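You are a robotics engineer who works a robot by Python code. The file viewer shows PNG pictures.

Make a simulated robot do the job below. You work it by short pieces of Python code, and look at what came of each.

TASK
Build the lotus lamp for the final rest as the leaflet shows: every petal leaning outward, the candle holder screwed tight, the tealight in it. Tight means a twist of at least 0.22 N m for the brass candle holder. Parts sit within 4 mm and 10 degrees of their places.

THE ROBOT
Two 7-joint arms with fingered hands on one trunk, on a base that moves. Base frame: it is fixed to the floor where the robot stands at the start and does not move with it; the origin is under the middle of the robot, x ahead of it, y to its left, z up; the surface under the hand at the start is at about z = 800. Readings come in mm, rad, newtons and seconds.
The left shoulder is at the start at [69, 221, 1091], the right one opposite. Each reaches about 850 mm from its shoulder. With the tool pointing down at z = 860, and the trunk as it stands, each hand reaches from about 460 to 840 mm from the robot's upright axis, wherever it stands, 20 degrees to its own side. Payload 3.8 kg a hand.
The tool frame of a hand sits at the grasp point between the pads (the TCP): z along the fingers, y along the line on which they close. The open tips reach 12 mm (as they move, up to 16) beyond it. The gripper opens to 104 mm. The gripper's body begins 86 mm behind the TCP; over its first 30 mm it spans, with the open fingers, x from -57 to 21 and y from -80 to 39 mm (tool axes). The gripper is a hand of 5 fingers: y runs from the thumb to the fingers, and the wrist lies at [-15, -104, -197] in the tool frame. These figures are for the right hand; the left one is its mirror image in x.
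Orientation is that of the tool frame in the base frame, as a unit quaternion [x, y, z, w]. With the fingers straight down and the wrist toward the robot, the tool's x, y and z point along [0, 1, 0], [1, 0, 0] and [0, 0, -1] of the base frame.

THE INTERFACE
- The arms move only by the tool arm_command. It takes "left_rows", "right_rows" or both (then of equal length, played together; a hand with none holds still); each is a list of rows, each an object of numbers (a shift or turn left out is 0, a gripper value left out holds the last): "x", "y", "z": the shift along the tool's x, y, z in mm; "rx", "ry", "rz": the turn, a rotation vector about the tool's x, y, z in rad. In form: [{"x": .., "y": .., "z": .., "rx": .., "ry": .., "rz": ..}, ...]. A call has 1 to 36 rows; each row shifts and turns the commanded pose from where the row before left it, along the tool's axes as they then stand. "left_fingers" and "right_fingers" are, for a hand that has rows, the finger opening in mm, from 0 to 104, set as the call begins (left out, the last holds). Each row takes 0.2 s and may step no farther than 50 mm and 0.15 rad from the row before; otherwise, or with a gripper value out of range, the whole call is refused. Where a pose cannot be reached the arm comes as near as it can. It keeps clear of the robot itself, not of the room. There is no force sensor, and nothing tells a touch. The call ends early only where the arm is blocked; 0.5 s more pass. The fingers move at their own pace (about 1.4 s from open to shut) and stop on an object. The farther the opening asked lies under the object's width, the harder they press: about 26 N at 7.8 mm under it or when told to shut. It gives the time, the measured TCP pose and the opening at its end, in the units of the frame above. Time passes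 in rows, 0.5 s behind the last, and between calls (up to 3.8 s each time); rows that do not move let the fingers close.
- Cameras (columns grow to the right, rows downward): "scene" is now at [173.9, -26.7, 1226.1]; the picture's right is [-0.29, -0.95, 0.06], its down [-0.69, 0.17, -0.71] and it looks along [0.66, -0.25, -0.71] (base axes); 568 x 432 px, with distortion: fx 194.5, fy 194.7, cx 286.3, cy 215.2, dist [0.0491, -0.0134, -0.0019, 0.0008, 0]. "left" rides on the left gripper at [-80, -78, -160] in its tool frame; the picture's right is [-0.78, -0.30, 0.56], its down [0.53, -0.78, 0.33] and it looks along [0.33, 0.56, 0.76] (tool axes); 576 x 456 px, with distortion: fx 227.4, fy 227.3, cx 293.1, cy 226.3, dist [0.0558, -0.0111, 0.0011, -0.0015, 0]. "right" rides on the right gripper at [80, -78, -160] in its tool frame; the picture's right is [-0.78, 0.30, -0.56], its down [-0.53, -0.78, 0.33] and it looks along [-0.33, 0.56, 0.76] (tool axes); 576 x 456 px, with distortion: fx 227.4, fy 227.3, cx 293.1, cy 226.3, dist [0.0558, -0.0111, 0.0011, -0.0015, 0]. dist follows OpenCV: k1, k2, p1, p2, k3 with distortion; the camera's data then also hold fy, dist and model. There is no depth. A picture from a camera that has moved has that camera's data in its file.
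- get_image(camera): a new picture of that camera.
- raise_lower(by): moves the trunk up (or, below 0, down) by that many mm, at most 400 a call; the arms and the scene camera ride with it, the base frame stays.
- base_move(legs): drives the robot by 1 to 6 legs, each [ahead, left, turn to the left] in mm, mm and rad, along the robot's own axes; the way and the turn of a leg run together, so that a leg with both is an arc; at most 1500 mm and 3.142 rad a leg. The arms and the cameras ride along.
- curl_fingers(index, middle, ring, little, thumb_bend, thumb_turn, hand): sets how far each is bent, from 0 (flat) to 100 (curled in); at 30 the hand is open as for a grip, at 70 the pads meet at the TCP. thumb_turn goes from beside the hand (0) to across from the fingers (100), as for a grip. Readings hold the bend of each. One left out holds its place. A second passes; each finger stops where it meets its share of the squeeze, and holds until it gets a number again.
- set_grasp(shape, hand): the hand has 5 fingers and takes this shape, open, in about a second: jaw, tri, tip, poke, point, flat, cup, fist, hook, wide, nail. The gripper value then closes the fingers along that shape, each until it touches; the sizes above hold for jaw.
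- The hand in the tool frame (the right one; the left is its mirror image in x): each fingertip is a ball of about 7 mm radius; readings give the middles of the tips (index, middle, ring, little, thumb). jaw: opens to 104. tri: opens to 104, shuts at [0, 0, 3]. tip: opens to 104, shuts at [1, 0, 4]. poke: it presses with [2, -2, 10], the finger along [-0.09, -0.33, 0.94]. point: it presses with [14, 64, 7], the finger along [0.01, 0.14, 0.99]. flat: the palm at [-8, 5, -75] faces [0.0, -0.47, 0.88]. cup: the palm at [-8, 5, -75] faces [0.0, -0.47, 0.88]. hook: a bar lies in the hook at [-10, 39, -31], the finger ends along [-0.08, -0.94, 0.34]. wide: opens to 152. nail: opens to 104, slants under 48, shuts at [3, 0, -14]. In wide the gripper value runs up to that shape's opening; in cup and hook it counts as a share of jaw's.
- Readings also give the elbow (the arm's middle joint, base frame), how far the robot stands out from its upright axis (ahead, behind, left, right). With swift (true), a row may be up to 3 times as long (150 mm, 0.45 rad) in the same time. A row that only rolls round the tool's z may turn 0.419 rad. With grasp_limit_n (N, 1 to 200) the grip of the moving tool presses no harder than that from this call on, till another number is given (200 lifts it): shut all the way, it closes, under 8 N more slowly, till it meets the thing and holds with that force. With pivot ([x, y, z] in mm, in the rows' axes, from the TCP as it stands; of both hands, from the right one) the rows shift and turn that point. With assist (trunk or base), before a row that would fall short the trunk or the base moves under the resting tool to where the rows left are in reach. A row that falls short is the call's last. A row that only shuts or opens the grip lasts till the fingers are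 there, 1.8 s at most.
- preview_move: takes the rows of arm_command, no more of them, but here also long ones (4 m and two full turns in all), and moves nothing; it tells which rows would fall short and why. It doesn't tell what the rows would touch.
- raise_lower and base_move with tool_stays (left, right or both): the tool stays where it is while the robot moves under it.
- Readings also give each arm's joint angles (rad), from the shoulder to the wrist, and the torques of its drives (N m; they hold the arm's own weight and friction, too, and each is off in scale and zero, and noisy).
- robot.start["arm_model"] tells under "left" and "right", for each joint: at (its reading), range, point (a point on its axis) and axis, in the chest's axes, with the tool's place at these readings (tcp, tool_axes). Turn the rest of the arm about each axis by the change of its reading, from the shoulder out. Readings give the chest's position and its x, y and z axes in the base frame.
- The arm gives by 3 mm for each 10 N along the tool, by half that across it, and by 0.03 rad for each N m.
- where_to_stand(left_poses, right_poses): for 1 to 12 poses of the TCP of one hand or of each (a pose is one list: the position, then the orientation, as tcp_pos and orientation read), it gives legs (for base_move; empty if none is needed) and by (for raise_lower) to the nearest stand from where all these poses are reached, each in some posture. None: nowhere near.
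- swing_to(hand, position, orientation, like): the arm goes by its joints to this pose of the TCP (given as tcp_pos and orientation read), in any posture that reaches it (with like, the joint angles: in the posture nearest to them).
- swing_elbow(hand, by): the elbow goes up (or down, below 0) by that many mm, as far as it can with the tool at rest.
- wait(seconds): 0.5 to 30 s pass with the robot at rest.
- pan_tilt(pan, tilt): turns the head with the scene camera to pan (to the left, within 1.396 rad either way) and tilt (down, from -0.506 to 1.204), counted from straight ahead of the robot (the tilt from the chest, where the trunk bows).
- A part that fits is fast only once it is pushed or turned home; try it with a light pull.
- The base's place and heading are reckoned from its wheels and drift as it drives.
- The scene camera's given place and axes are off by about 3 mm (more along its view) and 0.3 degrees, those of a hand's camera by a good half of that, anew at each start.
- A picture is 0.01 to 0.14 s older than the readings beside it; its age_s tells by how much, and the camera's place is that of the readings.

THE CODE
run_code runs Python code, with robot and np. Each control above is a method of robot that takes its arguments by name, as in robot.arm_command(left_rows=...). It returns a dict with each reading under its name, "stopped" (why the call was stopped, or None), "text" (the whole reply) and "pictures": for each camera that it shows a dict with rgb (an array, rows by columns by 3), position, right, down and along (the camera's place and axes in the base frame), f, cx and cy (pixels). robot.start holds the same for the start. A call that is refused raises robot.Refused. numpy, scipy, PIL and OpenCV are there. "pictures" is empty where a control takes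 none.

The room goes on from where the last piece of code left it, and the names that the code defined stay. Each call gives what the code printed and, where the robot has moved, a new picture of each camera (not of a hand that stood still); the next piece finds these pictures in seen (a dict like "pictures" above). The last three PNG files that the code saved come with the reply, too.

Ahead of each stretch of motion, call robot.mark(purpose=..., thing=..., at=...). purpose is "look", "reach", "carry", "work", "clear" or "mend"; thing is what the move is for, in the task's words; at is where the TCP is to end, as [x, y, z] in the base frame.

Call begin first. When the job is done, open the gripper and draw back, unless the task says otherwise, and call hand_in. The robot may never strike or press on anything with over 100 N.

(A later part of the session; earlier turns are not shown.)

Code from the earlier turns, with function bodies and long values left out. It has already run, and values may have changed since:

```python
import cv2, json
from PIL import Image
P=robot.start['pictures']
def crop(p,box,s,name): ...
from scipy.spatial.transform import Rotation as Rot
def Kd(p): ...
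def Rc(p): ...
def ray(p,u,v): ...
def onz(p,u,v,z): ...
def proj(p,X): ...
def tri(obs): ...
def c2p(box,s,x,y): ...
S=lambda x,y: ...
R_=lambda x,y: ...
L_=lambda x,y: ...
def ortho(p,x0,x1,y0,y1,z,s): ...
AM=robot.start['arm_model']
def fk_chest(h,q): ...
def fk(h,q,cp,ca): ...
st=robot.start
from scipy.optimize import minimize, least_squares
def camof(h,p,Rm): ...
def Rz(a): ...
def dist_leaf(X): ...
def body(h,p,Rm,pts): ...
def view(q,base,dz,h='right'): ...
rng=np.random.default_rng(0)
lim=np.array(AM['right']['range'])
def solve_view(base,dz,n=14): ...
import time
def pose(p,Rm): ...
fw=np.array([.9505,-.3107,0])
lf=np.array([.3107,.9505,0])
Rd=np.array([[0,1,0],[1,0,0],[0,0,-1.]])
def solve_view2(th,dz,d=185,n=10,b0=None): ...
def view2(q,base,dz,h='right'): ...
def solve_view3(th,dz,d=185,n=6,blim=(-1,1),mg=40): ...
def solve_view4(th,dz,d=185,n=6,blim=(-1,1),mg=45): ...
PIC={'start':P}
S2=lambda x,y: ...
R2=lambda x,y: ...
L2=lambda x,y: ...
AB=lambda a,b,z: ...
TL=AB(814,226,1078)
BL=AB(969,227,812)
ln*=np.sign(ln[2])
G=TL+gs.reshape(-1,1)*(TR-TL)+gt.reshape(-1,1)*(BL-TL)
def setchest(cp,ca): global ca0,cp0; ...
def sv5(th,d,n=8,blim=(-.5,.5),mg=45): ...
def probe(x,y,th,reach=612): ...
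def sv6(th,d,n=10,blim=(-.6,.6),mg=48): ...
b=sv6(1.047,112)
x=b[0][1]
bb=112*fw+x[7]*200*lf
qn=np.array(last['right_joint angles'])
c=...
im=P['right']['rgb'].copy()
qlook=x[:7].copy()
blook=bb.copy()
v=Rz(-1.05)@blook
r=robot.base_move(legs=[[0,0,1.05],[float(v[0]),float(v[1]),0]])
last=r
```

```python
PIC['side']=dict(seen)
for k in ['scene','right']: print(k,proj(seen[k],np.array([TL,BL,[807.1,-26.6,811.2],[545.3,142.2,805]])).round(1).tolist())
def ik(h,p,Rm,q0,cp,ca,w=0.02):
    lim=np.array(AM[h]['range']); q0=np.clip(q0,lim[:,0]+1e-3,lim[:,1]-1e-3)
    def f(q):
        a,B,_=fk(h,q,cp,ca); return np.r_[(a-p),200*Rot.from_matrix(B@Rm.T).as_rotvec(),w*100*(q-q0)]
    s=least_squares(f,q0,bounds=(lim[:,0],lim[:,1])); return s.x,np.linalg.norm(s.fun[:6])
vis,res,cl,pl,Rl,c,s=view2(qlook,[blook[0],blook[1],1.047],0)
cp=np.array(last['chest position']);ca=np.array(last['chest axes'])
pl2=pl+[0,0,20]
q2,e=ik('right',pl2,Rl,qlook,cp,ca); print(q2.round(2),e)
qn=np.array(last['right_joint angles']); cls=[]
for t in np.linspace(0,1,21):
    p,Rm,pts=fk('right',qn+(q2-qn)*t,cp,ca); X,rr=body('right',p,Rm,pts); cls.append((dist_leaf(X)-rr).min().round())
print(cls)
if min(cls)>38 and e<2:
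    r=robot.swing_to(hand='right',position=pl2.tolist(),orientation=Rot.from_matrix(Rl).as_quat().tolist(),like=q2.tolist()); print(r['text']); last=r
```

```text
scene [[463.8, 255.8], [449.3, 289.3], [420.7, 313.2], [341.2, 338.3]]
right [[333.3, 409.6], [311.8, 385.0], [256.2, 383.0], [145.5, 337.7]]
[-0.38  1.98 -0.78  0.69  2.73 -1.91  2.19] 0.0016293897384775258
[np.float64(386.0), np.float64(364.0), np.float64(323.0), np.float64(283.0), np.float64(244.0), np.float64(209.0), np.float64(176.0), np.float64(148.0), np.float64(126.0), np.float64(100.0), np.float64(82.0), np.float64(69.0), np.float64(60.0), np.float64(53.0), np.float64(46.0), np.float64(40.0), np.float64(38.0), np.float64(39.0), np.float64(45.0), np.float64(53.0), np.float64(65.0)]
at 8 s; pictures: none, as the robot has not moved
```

```python
pl2=pl+[0,0,22]-12*lf
q2,e=ik('right',pl2,Rl,qlook,cp,ca)
r=robot.swing_to(hand='right',position=pl2.tolist(),orientation=Rot.from_matrix(Rl).as_quat().tolist(),like=q2.tolist()); print(r['text']); last=r
```

```text
clock: 10.7
left_tcp_pos: [306.1, 453.3, 1312.9]
left_orientation: [0.267, 0.964, 0.0, 0.0]
left_opening: 103.8
left_shape: jaw
left_bend: [30.0, 30.0, 30.0, 30.0, 30.0, 97.0]
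left_fingertips: [[-6.6, 57.9, 3.2], [11.0, 58.7, 3.8], [28.4, 60.2, -0.3], [43.2, 56.7, -19.5], [0.5, -59.6, 1.7]]
left_joint angles: [1.311, 0.417, -0.77, 1.871, 0.812, -2.007, 0.932]
left_joint torques: [15.71, -0.67, 5.51, -0.26, -0.58, 0.35, 0.1]
left_elbow: [-4.4, 417.1, 1293.3]
right_tcp_pos: [804.2, -234.4, 1168.1]
right_orientation: [0.87, -0.427, -0.159, -0.188]
right_opening: 103.6
right_shape: jaw
right_bend: [30.0, 30.0, 30.0, 30.0, 30.0, 97.0]
right_fingertips: [[6.8, 57.3, 3.0], [-11.1, 59.5, 3.8], [-28.0, 58.5, 0.2], [-43.4, 57.2, -18.8], [0.3, -58.8, 1.5]]
right_joint angles: [-0.262, 1.951, -0.812, 0.695, 2.639, -1.923, 2.201]
right_joint torques: [2.36, 19.68, 1.54, -7.2, -0.32, -0.82, 0.0]
right_elbow: [582.5, -200.7, 1424.8]
trunk travel left (down, up): [-416.0, 40.0]
robot x, y, heading: [123.8, 12.6, 1.029]
stands out: [551.0, 359.0, 393.0, 864.0]
chest position: [108.4, -15.1, 1346.2]
chest axes: [[0.5146, 0.8574, -0.0054], [-0.8574, 0.5146, 0.0002], [0.0029, 0.0046, 1.0]]
head pan, tilt: [-0.304, 0.588]
at 11 s; pictures: scene, right
```

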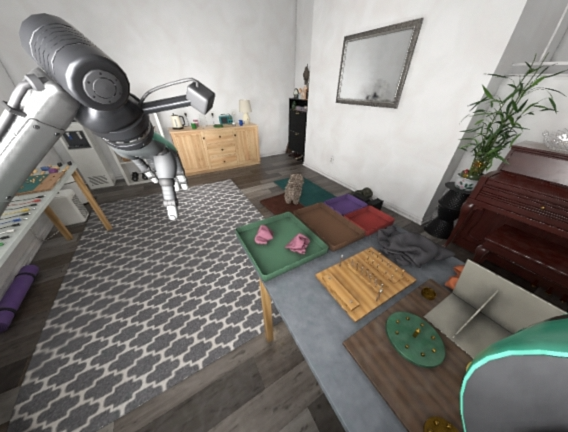

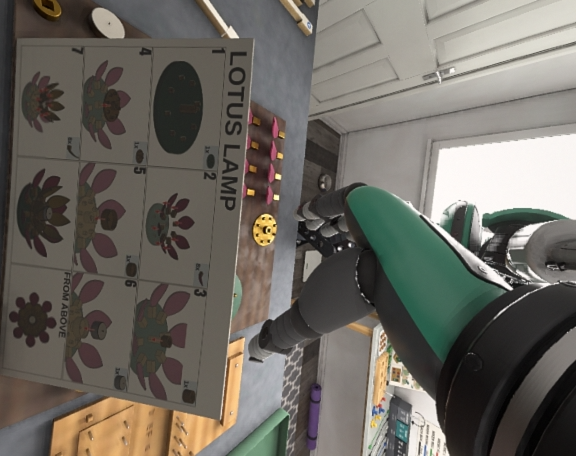

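```python
def grab(cam,n=8):
    ps=[robot.get_image(camera=cam)['pictures'][cam] for i in range(n)]
    p=dict(ps[-1]); st_=np.stack([q['rgb'].astype(np.float32) for q in ps]); p['avg']=st_.mean(0); p['sd']=float(st_.std(0).mean()); p['rgb']=p['avg'].round().astype(np.uint8); return p
pL=grab('right',24); print(pL['sd']); PIC['leaf']=pL
def rect(p,corners,W=1680,Hh=1200):
    K,d=Kd(p); und=cv2.undistortPoints(np.array(corners,float)[:,None],K,d)[:,0]
    Hm=cv2.getPerspectiveTransform(np.float32([[0,0],[W,0],[W,Hh],[0,Hh]]),und.astype(np.float32))
    X,Y=np.meshgrid(np.arange(W),np.arange(Hh)); q=np.stack([X,Y,np.ones_like(X)],-1)@Hm.T
    d3=q/q[...,2:]; uv=proj(p,p['position']+100*d3@Rc(p).T).astype(np.float32)
    return cv2.remap(p['avg'],uv[...,0],uv[...,1],cv2.INTER_LANCZOS4)
lf_img=rect(pL,[(254,38),(221,417),(1,372),(17,39)])
def enh(im,lo=15,hi=115): return np.clip((im-lo)/(hi-lo)*255,0,255).astype(np.uint8)
Image.fromarray(enh(lf_img)).save('a.png')
```

```text
5.501145362854004
at 11 s; pictures: a.png
```

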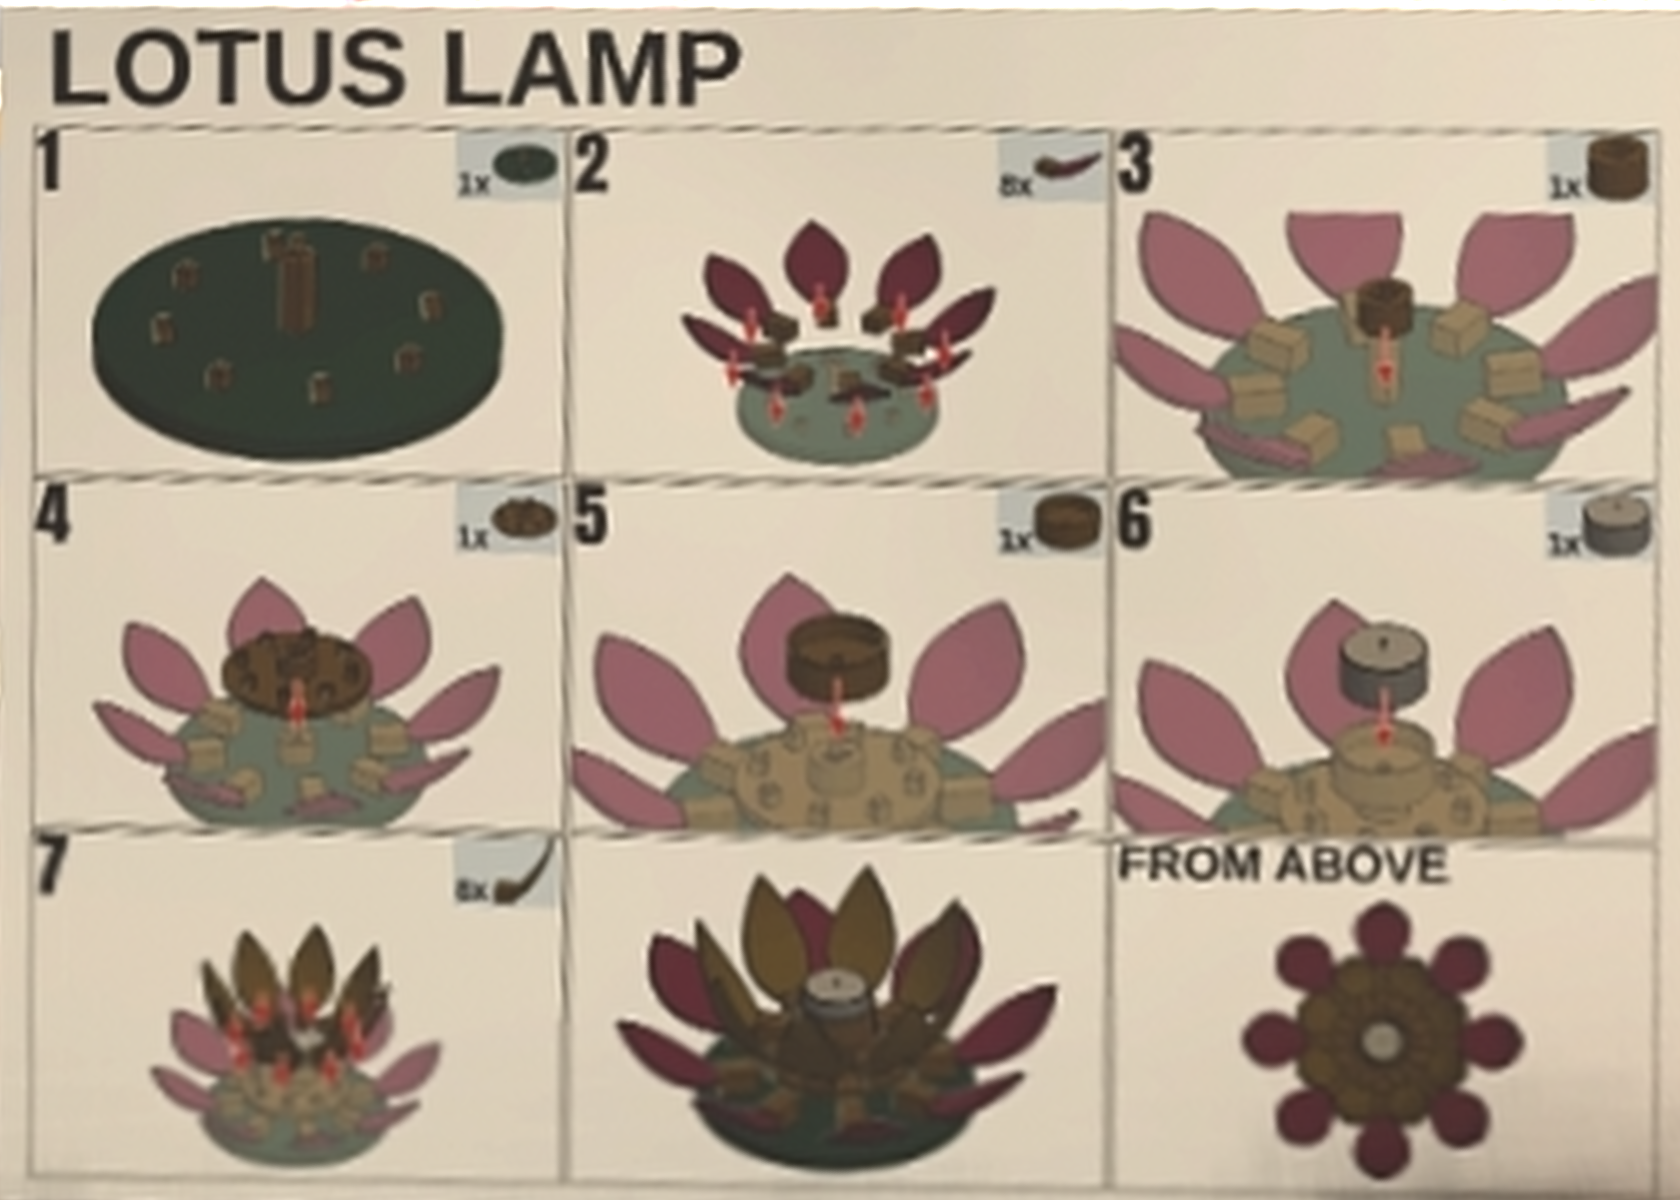

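```python
big=rect(pL,[(254,38),(221,417),(1,372),(17,39)],2520,1800)
g=np.clip((big-12)/(110-12),0,1)**0.7*255; g=g.astype(np.uint8)
Image.fromarray(g[180:720,:]).resize((1890,405),Image.LANCZOS).save('/tmp/r1.png')
W=Image.new('RGB',(1680,1080))
W.paste(Image.fromarray(g[180:720,30:870]),(0,0)); W.paste(Image.fromarray(g[180:720,1660:2500]),(840,0))
W.paste(Image.fromarray(g[720:1260,30:870]),(0,540)); W.paste(Image.fromarray(g[720:1260,850:1690]),(840,540)); W.save('a.png')
W=Image.new('RGB',(1680,1080))
W.paste(Image.fromarray(g[180:720,850:1690]),(0,0)); W.paste(Image.fromarray(g[720:1260,1660:2500]),(840,0))
W.paste(Image.fromarray(g[1250:1790,30:870]),(0,540)); W.paste(Image.fromarray(g[1250:1790,850:1690]),(840,540)); W.save('b.png')
W=Image.new('RGB',(1500,1000))
W.paste(Image.fromarray(pL['rgb']).crop((235,100,305,260)).resize((438,1000),Image.BICUBIC),(0,0))
W.paste(Image.fromarray(pL['rgb']).crop((20,0,140,50)).resize((1056,440),Image.BICUBIC),(440,0)); W.save('c.png')
```

```text
at 11 s; pictures: a.png, b.png, c.png
```

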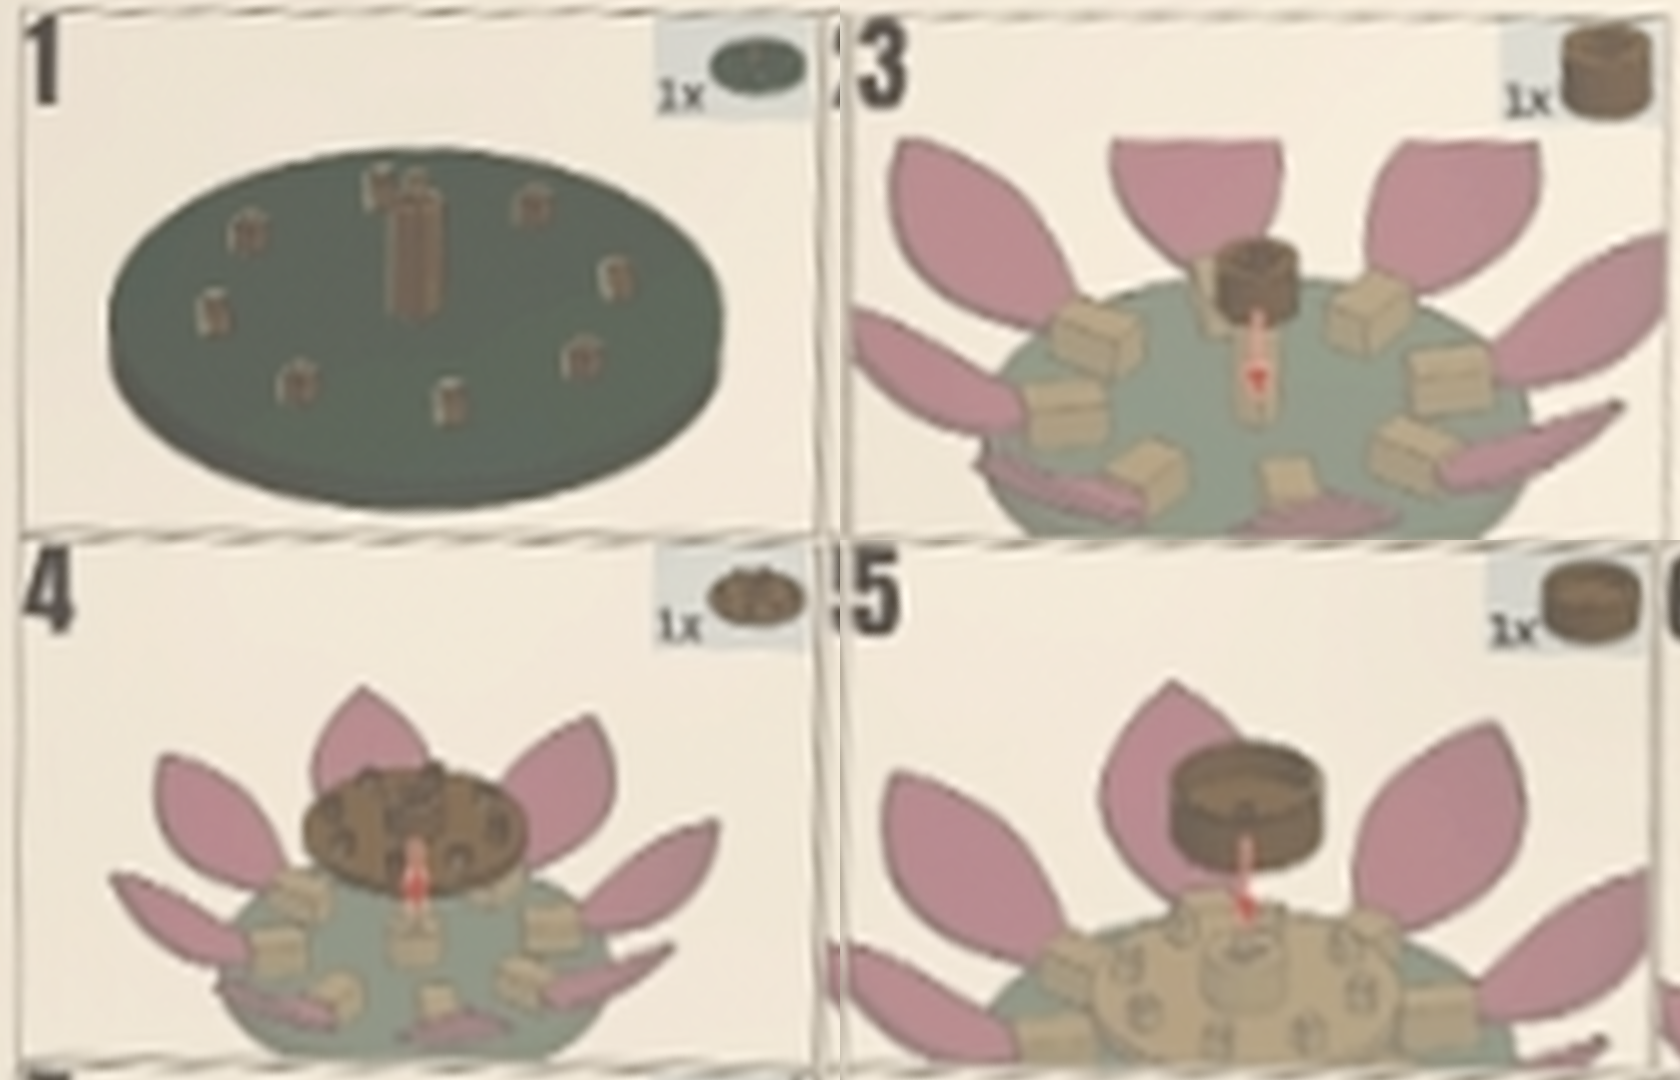

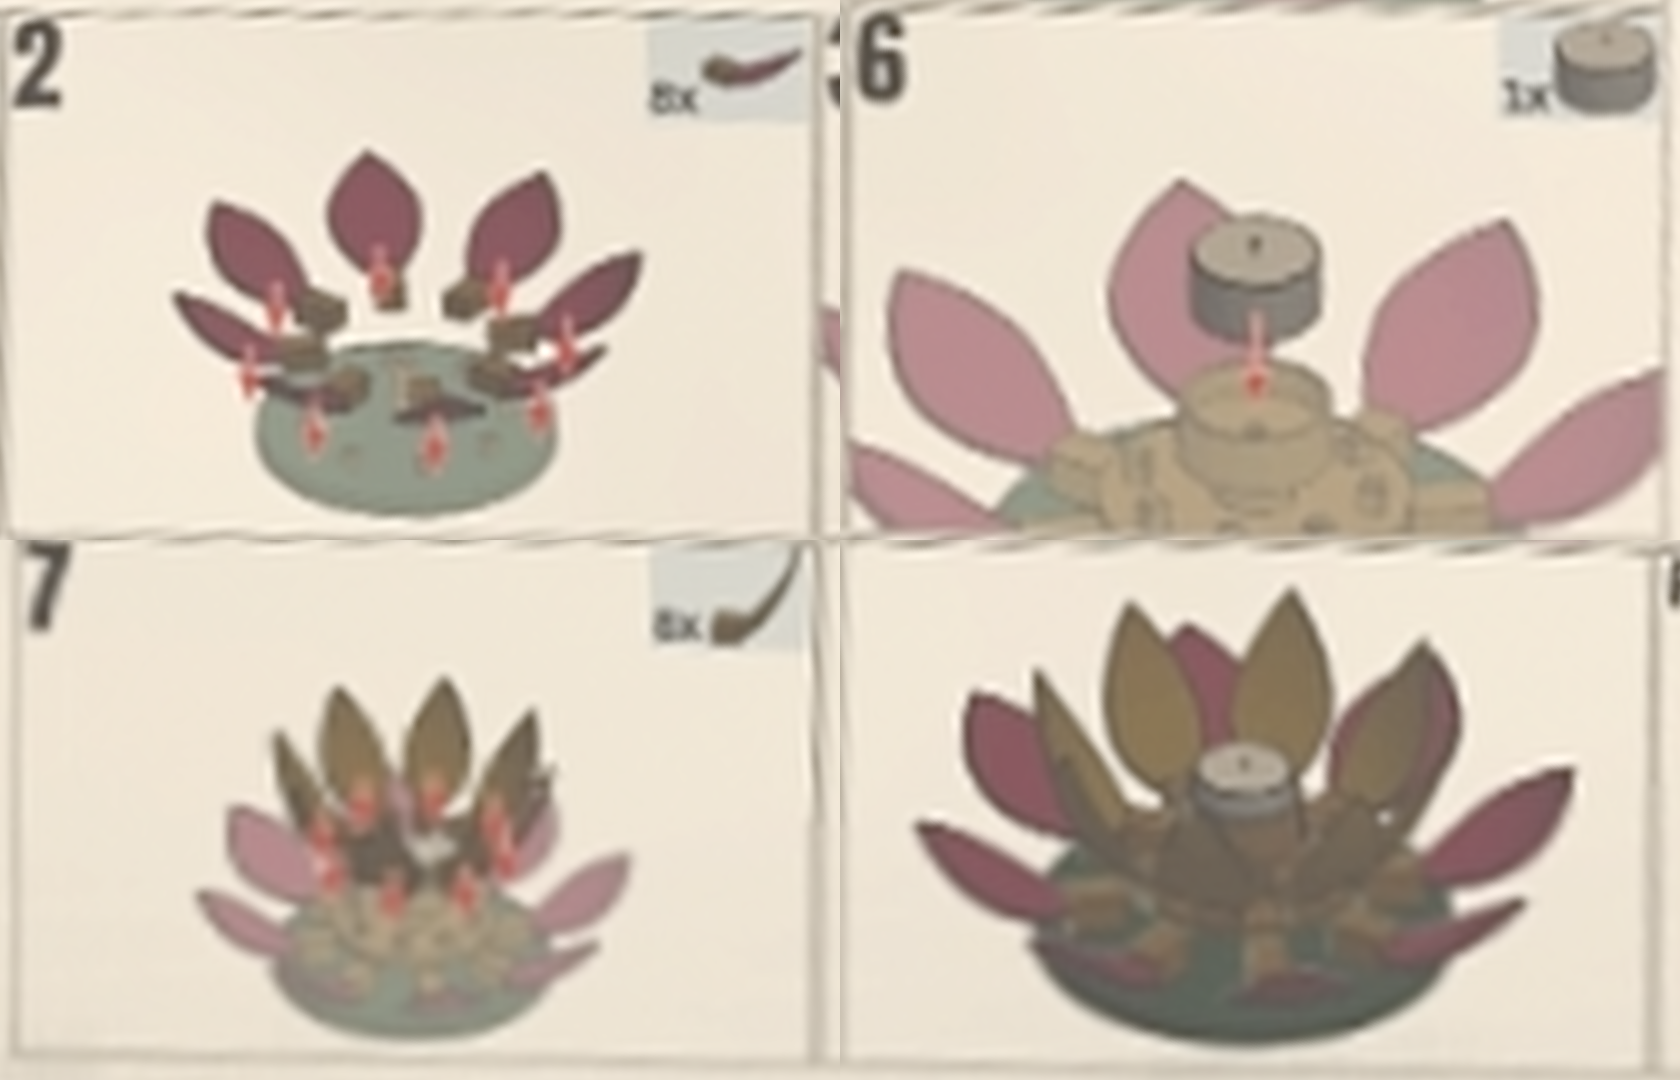

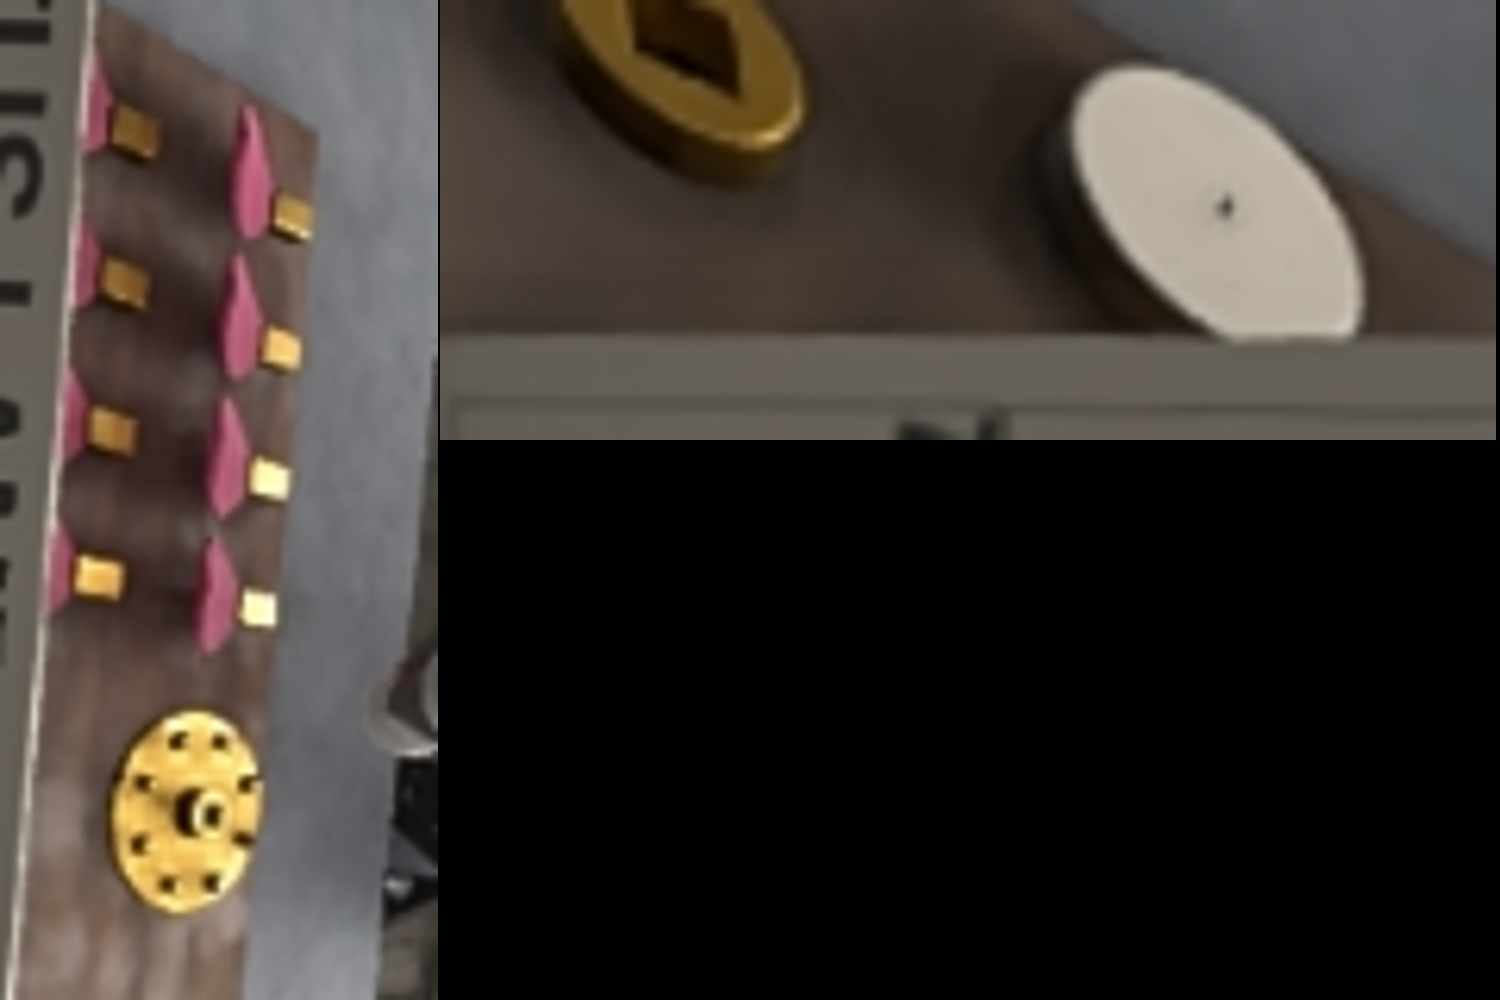

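```python
def toA(X): X=np.asarray(X,float); return np.stack([X@fw,X@lf,X[...,2]],-1)
pr=[(180,235),(267,241),(348,290),(384,351),(359,395),(281,397),(186,349),(143,280)]
plf=[(275,741),(283,675),(338,618),(415,600),(472,636),(467,709),(401,772),(321,782)]
pr2=[(164,378),(243,370),(318,404),(351,460),(326,510),(252,524),(168,492),(130,429)]
pl2_=[(184,1001),(189,944),(237,901),(303,895),(354,932),(352,995),(299,1042),(228,1043)]
pg=[]
for i in range(8):
    X,e=tri([R_(*pr[i]),L_(*plf[i]),R2(*pr2[i]),L2(*pl2_[i])]); pg.append(toA(X)); print(toA(X).round(1),e)
pg=np.array(pg); c=pg.mean(0); print(c,np.linalg.norm((pg-c)[:,:2],axis=1).round(1),np.degrees(np.arctan2(pg[:,1]-c[1],pg[:,0]-c[0])).round(1))
dr=[(163,666),(223,636),(291,648),(335,691),(333,737),(281,768),(209,763),(158,718)]
dl=[(836,918),(804,855),(846,793),(937,767),(1039,790),(1085,860),(1040,931),(931,951)]
for sh in range(8):
    es=[tri([R_(*dr[i]),L_(*dl[(i+sh)%8])]) for i in range(8)]
    if max(np.abs(e).max() for X,e in es)<3:
        dg=np.array([toA(X) for X,e in es]); c=dg.mean(0); print(sh,c,dg[:,2],np.linalg.norm((dg-c)[:,:2],axis=1).round(1),np.degrees(np.arctan2(dg[:,1]-c[1],dg[:,0]-c[0])).round(1))
for n,pts,z in [('pinkfoot',[(361,877),(452,964),(537,1047),(618,1127),(515,767),(589,844),(660,917),(727,990)],820),('yfoot',[(484,515),(538,575),(590,633),(642,686),(691,738),(737,793),(782,843),(828,889)],820)]:
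    print(n,[toA(onz(*R_(*q),z)).round().tolist() for q in pts])
for o in ([R_(497,767),R2(444,866),S(778,702)],[R_(622,677),R2(572,767),S(767,597)]): X,e=tri(o); print('pink tip',toA(X).round(),e)
print('pin',toA(tri([R2(55,178),L2(27,997),S2(93,482)])[0]))
```

```text
[664.  253.7 835.6] [[1.1, -0.7], [-0.8, 0.6], [0.9, 0.0], [0.7, 0.9]]
[702.6 243.  837. ] [[0.8, -0.5], [-0.6, 0.5], [0.8, -0.1], [0.6, 0.9]]
[723.1 208.4 836.8] [[0.6, -0.7], [-0.5, 0.7], [0.7, -0.0], [0.5, 0.7]]
[713.7 169.9 835.8] [[0.5, -0.7], [-0.6, 0.9], [0.7, -0.2], [0.8, 0.6]]
[678.9 148.7 836.1] [[0.5, -0.5], [-0.4, 0.8], [0.7, -0.4], [0.8, 0.7]]
[640.2 158.8 835.9] [[0.3, -0.5], [-0.5, 0.9], [0.8, -0.4], [0.8, 0.5]]
[618.7 193.1 836.7] [[0.6, -0.5], [-0.4, 0.9], [0.8, -0.4], [0.7, 0.6]]
[628.9 232.6 835.8] [[0.8, -0.8], [-0.6, 0.9], [1.0, -0.1], [0.7, 0.7]]
[671.2862625 201.0193675 836.2125   ] [53.2 52.4 52.4 52.7 52.9 52.4 53.2 52.8] [  97.8   53.3    8.1  -36.3  -81.7 -126.3 -171.4  143.3]
0 [522.311435   28.7182775 824.1125   ] [825.7 826.1 826.2 821.2 822.3 823.2 823.1 825.1] [35.3 35.  34.3 35.7 35.5 34.7 35.2 35. ] [ 116.2   70.8   25.5  -19.6  -63.5 -109.7 -154.5  160. ]
pinkfoot [[499.0, -67.0, 820.0], [500.0, -128.0, 820.0], [501.0, -188.0, 820.0], [501.0, -248.0, 820.0], [597.0, -67.0, 820.0], [597.0, -127.0, 820.0], [599.0, -187.0, 820.0], [598.0, -248.0, 820.0]]
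yfoot [[697.0, 68.0, 820.0], [697.0, 21.0, 820.0], [698.0, -26.0, 820.0], [700.0, -72.0, 820.0], [702.0, -118.0, 820.0], [700.0, -166.0, 820.0], [701.0, -212.0, 820.0], [704.0, -258.0, 820.0]]
pink tip [571. -67. 858.] [[-0.1, 0.8], [0.1, -0.2], [-0.2, -0.3]]
pink tip [664. -67. 860.] [[0.1, 0.8], [0.0, 0.2], [-0.5, -0.4]]
pin [678.13159 343.49681 882.2    ]
at 11 s; pictures: none, as the robot has not moved
```

```python
robot.mark(purpose="reach",thing="pink petal",at=[float(v) for v in AB(499,-67,817)])
r=robot.set_grasp(shape='tip',hand='right'); last=r
for k in ['right_opening','right_bend','right_fingertips']: print(k,r[k])
```

```text
right_opening 103.1
right_bend [31.0, 92.0, 94.0, 93.0, 30.0, 97.0]
right_fingertips [[-0.2, 57.8, 2.4], [-9.0, -3.1, -45.9], [-25.1, -6.3, -52.5], [-36.0, -9.0, -57.0], [0.3, -58.8, 1.5]]
at 12 s; pictures: scene
```

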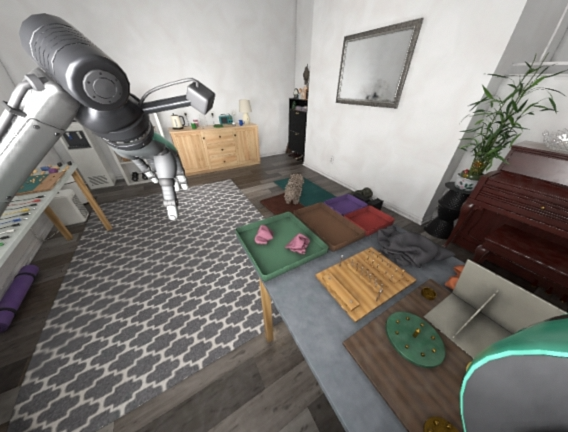

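```python
A0=np.arctan2(fw[1],fw[0])
def Ry(a): return Rot.from_rotvec([0,a,0]).as_matrix()
def Rx(a): return Rot.from_rotvec([a,0,0]).as_matrix()
rad=np.radians
def Rt(psi,lean=0,pitch=0,h='right'):
    # psi: azimuth (board frame, deg) of tool y; lean>0: hand leans to the index/camera side; pitch>0: fingers point more along +y
    s=1 if h=='right' else -1
    return Rz(A0+rad(psi))@Rd@Ry(-s*rad(lean))@Rx(-rad(pitch))
print((Rt(0,20).T@np.array([0,0,1])).round(2),(Rt(0,0,20)[:,2]@fw).round(2))
def ikbest(h,p,Rm,cp,ca,seeds=None):
    lim=np.array(AM[h]['range']); best=None
    sg=1 if h=='right' else -1
    for q0 in seeds or [[0.6,0.9,-0.2*sg,1.6,1.0,-1.2,0.6],[0.6,0.9,0,1.6,1.0,-1.2,-1.2],[0.6,0.9,0,1.6,1.0,-1.2,2.2]]:
        def f(q):
            a,B,_=fk(h,q,cp,ca); m=np.minimum(q-lim[:,0],lim[:,1]-q)
            return np.r_[(a-p),200*Rot.from_matrix(B@Rm.T).as_rotvec(),3*np.maximum(0.6-m,0)]
        s=least_squares(f,np.clip(q0,lim[:,0]+.01,lim[:,1]-.01),bounds=(lim[:,0],lim[:,1]),max_nfev=60)
        e=np.linalg.norm(s.fun[:6]); m=np.minimum(s.x-lim[:,0],lim[:,1]-s.x).min()
        sc=m if e<1 else -e/100
        if best is None or sc>best[0]: best=(sc,s.x)
    return best
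LC=np.array([671.3,201.0])
def tasks():
    T=[]
    for a,b in [(499,-67),(499,-248),(597,-67)]:
        for ps in (90,-90): T.append((f'pick{a},{b},{ps}','right',AB(a,b,817),Rt(ps,15)))
    for ph,ps in [(8,98),(53,-37),(98,8),(143,53),(188,98),(188,-82),(233,-37),(278,8),(323,53)]:
        T.append((f'pl{ph},{ps}','right',AB(*(LC+52.7*np.array([np.cos(rad(ph)),np.sin(rad(ph))])),838),Rt(ps,15)))
    T+=[('spacer','right',AB(956,-250,816),Rt(35,-15)),('tea','right',AB(888,-264,816),Rt(35,-10)),('disc','right',AB(523,29,822),Rt(20)),('holder','left',AB(872,265,816),Rt(-45,0,0,'left'))]
    T+=[('y1','right',AB(730,68,865),Rt(0,0,-25)),('y8','right',AB(730,-258,865),Rt(0,0,-25))]
    for ph in [30,120,165,210,300]:
        T.append((f'ypl{ph}','right',AB(*(LC+68*np.array([np.cos(rad(ph)),np.sin(rad(ph))])),915),Rt(ph,0,-25)))
    return T
def stance(a,b,th,cpb=(30.2,0,1098.1),cab=None):
    B=Rz(th); return B@np.array(cpb)+AB(a,b,0), (np.array(st['chest axes']) if cab is None else cab)@B.T
t0=time.time()
TT=tasks(); rows={}
SS=[(100,60,0),(160,60,0),(160,120,-.3),(240,100,-.3),(200,0,0)]
for s_ in SS:
    cp,ca=stance(*s_)
    for n,h,p,Rm in TT:
        sc,q=ikbest(h,p,Rm,cp,ca); rows.setdefault(n,[]).append(round(sc,2))
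print(SS)
for n,v in rows.items(): print(n.ljust(18),[float(x) for x in v])
for n,h,p,Rm in TT:
    X=p+np.array([[-15,-104,-197],[80,-78,-160]])*([1,1,1] if h=='right' else [-1,1,1])@Rm.T; print(n,dist_leaf(X).round(),end='; ')
print(time.time()-t0)
```

```text
[-0.34  0.   -0.94] 0.34
[(100, 60, 0), (160, 60, 0), (160, 120, -0.3), (240, 100, -0.3), (200, 0, 0)]
pick499,-67,90     [-0.03, -0.41, 0.01, -0.5, -0.7]
pick499,-67,-90    [0.03, -0.07, 0.11, 0.0, 0.0]
pick499,-248,90    [0.29, 0.15, 0.37, 0.13, -0.18]
pick499,-248,-90   [0.22, 0.01, 0.24, -0.08, -0.2]
pick597,-67,90     [0.32, 0.11, 0.35, 0.05, -0.07]
pick597,-67,-90    [0.21, 0.14, 0.29, 0.14, 0.03]
pl8,98             [0.9, 0.83, 0.73, 0.79, 0.86]
pl53,-37           [0.08, 0.22, 0.0, 0.0, 0.0]
pl98,8             [0.51, 0.48, 0.32, 0.22, 0.27]
pl143,53           [0.61, 0.53, 0.62, 0.46, 0.6]
pl188,98           [0.68, 0.47, 0.63, 0.39, 0.51]
pl188,-82          [0.05, 0.16, 0.07, 0.03, 0.1]
pl233,-37          [0.33, 0.34, 0.3, 0.22, 0.29]
pl278,8            [0.4, 0.35, 0.6, 0.54, 0.53]
pl323,53           [0.71, 0.6, 0.77, 0.52, 0.6]
spacer             [-0.65, -0.27, -0.73, -0.18, 0.62]
tea                [-0.16, 0.77, -0.24, 0.81, 0.9]
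disc               [-0.12, -0.48, -0.2, -0.62, -0.33]
holder             [-0.68, -0.25, 0.79, 0.85, -0.03]
y1                 [0.6, 0.59, 0.6, 0.6, 0.6]
y8                 [0.59, 0.62, 0.57, 0.55, 0.54]
ypl30              [0.47, 0.6, 0.3, 0.41, 0.47]
ypl120             [0.5, 0.59, 0.32, 0.34, 0.39]
ypl165             [0.6, 0.6, 0.45, 0.44, 0.5]
ypl210             [0.51, 0.57, 0.55, 0.56, 0.6]
ypl300             [0.42, 0.51, 0.55, 0.59, 0.53]
pick499,-67,90 [356. 450.]; pick499,-67,-90 [286. 233.]; pick499,-248,90 [389. 468.]; pick499,-248,-90 [285. 232.]; pick597,-67,90 [260. 357.]; pick597,-67,-90 [192. 148.]; pl8,98 [121. 223.]; pl53,-37 [209. 213.]; pl98,8 [267. 298.]; pl143,53 [280. 344.]; pl188,98 [221. 319.]; pl188,-82 [195. 143.]; pl233,-37 [241. 210.]; pl278,8 [247. 254.]; pl323,53 [197. 264.]; spacer [174.  70.]; tea [169.  93.]; disc [387. 403.]; holder [128. 105.]; y1 [95. 94.]; y8 [121.  92.]; ypl30 [104. 149.]; ypl120 [172. 245.]; ypl165 [203. 226.]; ypl210 [208. 159.]; ypl300 [140.  43.]; 28.548330307006836
at 12 s; pictures: none, as the robot has not moved
```

```python
def trunk(tr):
    t=tr/240; tilt=0.2076*(1-t)+0.0055*t
    return (30.2-58*t,0,1098.1+249*t), Ry(tilt).T
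TT=[t for t in tasks() if t[0].startswith(('pick','pl'))]; rows={}
SS=[(30,60,0,0),(50,120,-.15,0),(60,120,-.15,80),(100,140,-.15,80),(100,100,0,80),(120,160,-.15,140),(100,180,0,140)]
t0=time.time()
for s_ in SS:
    cp,ca=stance(*s_[:3],*trunk(s_[3]))
    for n,h,p,Rm in TT:
        sc,q=ikbest(h,p,Rm,cp,ca); rows.setdefault(n,[]).append(round(sc,2))
print(SS)
for n,v in rows.items(): print(n.ljust(18),[float(x) for x in v])
print(time.time()-t0)
```

```text
[(30, 60, 0, 0), (50, 120, -0.15, 0), (60, 120, -0.15, 80), (100, 140, -0.15, 80), (100, 100, 0, 80), (120, 160, -0.15, 140), (100, 180, 0, 140)]
pick499,-67,90     [0.22, 0.29, 0.43, 0.32, 0.2, 0.46, 0.48]
pick499,-67,-90    [0.22, 0.22, 0.28, 0.22, 0.1, 0.25, 0.28]
pick499,-248,90    [0.49, 0.6, 0.64, 0.6, 0.49, 0.34, 0.3]
pick499,-248,-90   [0.43, 0.43, 0.27, 0.25, 0.22, 0.41, 0.48]
pick597,-67,90     [0.6, 0.67, 0.81, 0.66, 0.53, 0.79, 0.8]
pick597,-67,-90    [0.19, 0.21, 0.29, 0.29, 0.27, 0.36, 0.36]
pl8,98             [0.72, 0.69, 0.59, 0.76, 0.87, 0.75, 0.94]
pl53,-37           [-0.3, -0.16, -0.31, -0.02, 0.13, -0.04, 0.43]
pl98,8             [0.48, 0.48, 0.42, 0.54, 0.55, 0.57, 0.52]
pl143,53           [0.72, 0.74, 0.72, 0.79, 0.74, 0.79, 0.73]
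pl188,98           [0.82, 0.8, 0.89, 0.84, 0.77, 0.88, 0.83]
pl188,-82          [-0.15, -0.02, -0.16, 0.15, 0.15, 0.22, 0.28]
pl233,-37          [0.34, 0.37, 0.31, 0.4, 0.39, 0.34, 0.18]
pl278,8            [0.49, 0.6, 0.57, 0.53, 0.5, 0.59, 0.6]
pl323,53           [0.84, 0.84, 0.75, 0.84, 0.88, 0.83, 0.96]
29.596786737442017
at 12 s; pictures: none, as the robot has not moved
```

```python
cp=np.array(last['chest position']);ca=np.array(last['chest axes'])
bnow=np.array([123.8,12.3,0]); thn=1.03
bgo=AB(95,160,0)
def to_now(p,Rm): return bnow+Rz(thn)@(p-bgo), Rz(thn)@Rm
pr_,Rr_=to_now(AB(499,-67,1080),Rt(90,15))
sc,qr=ikbest('right',pr_,Rr_,cp,ca); print(sc,qr.round(2),pr_.round(),toA(pr_).round())
qn=np.array(last['right_joint angles'])
for t in np.linspace(0,1,11):
    p,Rm,pts=fk('right',qn+(qr-qn)*t,cp,ca); X,rr=body('right',p,Rm,pts); print(round(t,1),toA(p).round(),(dist_leaf(X)-rr).min().round(),toA(pts[3]).round())
```

```text
0.2685876134340104 [-0.55  0.84  0.66  2.24  1.53 -1.4  -1.15] [ 578.  105. 1080.] [ 516.  280. 1080.]
0.0 [ 834.   28. 1168.] 67.0 [ 614.  -11. 1426.]
0.1 [ 778.   62. 1099.] 29.0 [ 620.  -16. 1397.]
0.2 [ 714.   93. 1053.] -0.0 [ 623.  -22. 1368.]
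0.3 [ 650.  118. 1026.] -34.0 [ 623.  -30. 1339.]
0.4 [ 594.  138. 1013.] 6.0 [ 620.  -39. 1312.]
0.5 [ 550.  155. 1008.] 39.0 [ 613.  -50. 1285.]
0.6 [ 518.  173. 1008.] 83.0 [ 604.  -61. 1260.]
0.7 [ 499.  196. 1011.] 127.0 [ 592.  -74. 1237.]
0.8 [ 493.  223. 1022.] 167.0 [ 577.  -88. 1216.]
0.9 [ 499.  253. 1044.] 207.0 [ 559. -102. 1196.]
1.0 [ 516.  280. 1080.] 235.0 [ 538. -117. 1179.]
at 12 s; pictures: none, as the robot has not moved
```

```python
from scipy.spatial.transform import Slerp
def cur(h,r=None):
    r=r or last; return np.array(r[h+'_tcp_pos'],float), Rot.from_quat(r[h+'_orientation']).as_matrix()
def rows_of(p0,R0,poses):
    rows=[]
    for p,Rm in poses:
        d=R0.T@(p-p0); w=Rot.from_matrix(R0.T@Rm).as_rotvec()
        rows.append(dict(x=float(d[0]),y=float(d[1]),z=float(d[2]),rx=float(w[0]),ry=float(w[1]),rz=float(w[2]))); p0,R0=p,Rm
    return rows
def path(p0,R0,wps,v=42,w=0.135,smooth=0.12,ease=True,nmin=1):
    # poses along a polyline with rounded corners, eased at both ends
    ps=[p0]+[np.array(a[0],float) for a in wps]; Rs=[R0]+[a[1] for a in wps]
    L=[max(np.linalg.norm(ps[i+1]-ps[i])/v,np.linalg.norm(Rot.from_matrix(Rs[i].T@Rs[i+1]).as_rotvec())/w,1e-3) for i in range(len(wps))]
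    T=np.r_[0,np.cumsum(L)]; sl=Slerp(T,Rot.from_matrix(np.array(Rs))); ps=np.array(ps)
    n=max(int(np.ceil(T[-1]+(1.3 if ease and T[-1]>1 else 0))),nmin,1)
    sp=np.ones(n)
    if ease and n>=4: sp[0]=0.5; sp[-1]=0.3; sp[-2]=0.9
    s=np.cumsum(sp)/sp.sum()*T[-1]; out=[]
    for k,t in enumerate(s):
        t=min(t,T[-1]); hw=min(smooth*4,t,T[-1]-t); tt=np.clip(t+np.linspace(-hw,hw,7),0,T[-1])
        out.append((np.array([np.interp(tt,T,ps[:,j]).mean() for j in range(3)]),sl(t).as_matrix()))
    return out
def brief(r,hs=('right',)):
    s=f"t {r['clock']} stop {r['stopped']}"
    for h in hs:
        p,Rm=cur(h,r); s+=f" | {h} A{toA(p).round(1).tolist()} op {r[h+'_opening']} q {np.round(r[h+'_joint angles'],2).tolist()}"
    ex=[l for l in r['text'].split('\n') if not l.startswith(('clock','left_','right_','trunk tr','robot x','stands','chest','head'))]
    print(s,*ex)
p0,R0=cur('right')
pr_,Rr_=to_now(AB(499,-67,1100),Rt(90,15))
print(np.degrees(np.linalg.norm(Rot.from_matrix(R0.T@Rr_).as_rotvec())))
Rmid=Slerp([0,1],Rot.from_matrix([R0,Rr_]))(0.45).as_matrix()
ps=path(p0,R0,[(AB(680,130,1190),Rmid),(pr_,Rr_)])
print(len(ps))
q=qn
for p,Rm in ps[::2]:
    q,e=ik('right',p,Rm,q,cp,ca); X,rr=body('right',*fk('right',q,cp,ca)); print(toA(p).round(),(dist_leaf(X)-rr).min().round(),q.round(2),round(e,1))
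print(robot.preview_move(right_rows=rows_of(p0,R0,ps))['text'])
```

```text
86.76262917579707
13
[ 822.   37. 1170.] 74.0 [-0.2   2.01 -0.88  0.81  2.7  -1.89  2.3 ] 0.0
[ 762.   76. 1178.] 96.0 [ 0.    2.21 -1.02  1.23  2.86 -1.73  2.67] 0.0
[ 703.  115. 1187.] 113.0 [ 0.25  2.3  -1.05  1.54  2.86 -1.59  3.  ] 19.3
[ 649.  159. 1173.] 121.0 [ 0.44  2.35 -1.18  1.81  2.86 -1.35  3.  ] 84.5
[ 598.  205. 1145.] 132.0 [ 0.76  2.37 -1.48  2.13  2.86 -0.94  3.  ] 136.0
[ 547.  252. 1117.] 227.0 [ 1.18  2.41 -2.01  2.51  2.86 -0.26  3.  ] 162.8
[ 516.  280. 1100.] 261.0 [ 1.56  2.33 -2.42  2.51  2.86  0.    3.  ] 166.3
right hand would fall short: row 5, 6, 7, 8, 9, 10, 11, 12, 13 (row 5: joint 5, 7 at its end (1 is at the shoulder); short by 21.0 mm and 0.07 rad; another posture of the arm reaches the last pose; with assist the robot looks for a place from which the rows are in reach)
right fingertips at the last pose, as now bent (base frame): [[540.0, 151.0, 1097.0], [577.0, 103.0, 1146.0], [591.0, 108.0, 1157.0], [599.0, 113.0, 1164.0], [616.0, 63.0, 1098.0]]
at 12 s; pictures: scene
```

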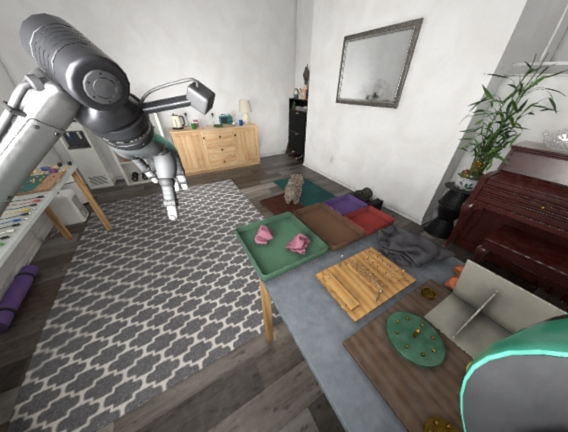

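```python
wps=[(AB(770,50,1205),Rt(-85,0,-10)),(AB(670,130,1190),Rt(-10,0)),(AB(590,210,1150),Rt(70,8)),(pr_,Rr_)]
ps=path(p0,R0,wps,w=0.14)
print(len(ps))
q=qn
for p,Rm in ps[::3]:
    q,e=ik('right',p,Rm,q,cp,ca); X,rr=body('right',*fk('right',q,cp,ca)); print(toA(p).round(),(dist_leaf(X)-rr).min().round(),q.round(2),round(e,1))
try: print(robot.preview_move(right_rows=rows_of(p0,R0,ps[1::2]+[ps[-1]]))['text'])
except robot.Refused as e: print(e)
```

```text
37
[ 831.   30. 1171.] 70.0 [-0.2   2.02 -0.88  0.82  2.63 -1.85  2.19] 0.0
[ 796.   41. 1191.] 91.0 [-0.01  2.38 -0.99  1.44  2.45 -1.45  2.21] 0.0
[ 762.   57. 1204.] 111.0 [ 0.16  2.57 -0.94  1.85  2.13 -1.25  2.28] 0.0
[ 731.   82. 1199.] 113.0 [ 0.34  2.57 -0.88  2.09  1.83 -1.22  2.21] 0.0
[ 699.  106. 1194.] 118.0 [ 0.47  2.57 -0.86  2.3   1.58 -1.18  2.09] 0.0
[ 669.  131. 1189.] 128.0 [ 0.59  2.57 -0.88  2.46  1.38 -1.1   1.9 ] 0.0
[ 645.  155. 1178.] 134.0 [ 0.63  2.56 -0.92  2.51  1.28 -0.91  1.62] 7.5
[ 622.  178. 1166.] 144.0 [ 0.66  2.53 -0.97  2.51  1.27 -0.71  1.24] 15.4
[ 598.  201. 1154.] 163.0 [ 0.66  2.5  -1.01  2.51  1.32 -0.5   0.82] 12.8
[ 576.  223. 1141.] 205.0 [ 0.66  2.45 -1.06  2.51  1.46 -0.32  0.31] 4.3
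[ 554.  244. 1126.] 233.0 [ 0.88  2.27 -1.22  2.46  1.78 -0.43 -0.44] 0.1
[ 532.  264. 1111.] 232.0 [ 1.03  2.09 -1.32  2.35  2.01 -0.61 -1.01] 0.0
[ 516.  280. 1100.] 236.0 [ 1.08  1.95 -1.34  2.26  2.1  -0.75 -1.31] 0.0
right hand would fall short: row 9, 10, 11, 12, 13, 14, 15, 16, 17, 18, 19 (row 9: joint 4 at its end (1 is at the shoulder); short by 7.0 mm and 0.07 rad; another posture of the arm reaches the last pose; with assist the robot looks for a place from which the rows are in reach)
right fingertips at the last pose, as now bent (base frame): [[540.0, 151.0, 1097.0], [577.0, 103.0, 1146.0], [591.0, 108.0, 1157.0], [598.0, 113.0, 1164.0], [616.0, 63.0, 1098.0]]
at 12 s; pictures: scene
```

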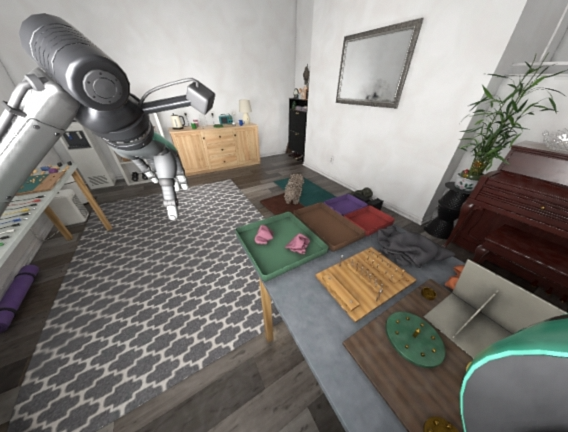

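```python
p0,R0=cur('right'); tips=p0+np.array(last['right_fingertips'])@R0.T; print(tips[:,2].round())
v=Rz(-thn)@(bgo-bnow)
r=robot.base_move(legs=[[float(v[0]),float(v[1]),0],[0,0,-1.03]]); last=r; brief(r,('left','right')); print(r['robot x, y, heading'])
```

```text
[1155. 1213. 1226. 1236. 1178.]
t 15.5 stop None | left A[514.0, 394.7, 1311.4] op 103.8 q [1.31, 0.42, -0.77, 1.87, 0.81, -2.01, 0.93] | right A[480.8, -451.7, 1165.1] op 104.2 q [-0.26, 1.95, -0.81, 0.7, 2.64, -1.92, 2.2]
[139.1, 121.0, 0.044]
at 15 s; pictures: scene, right, left
```

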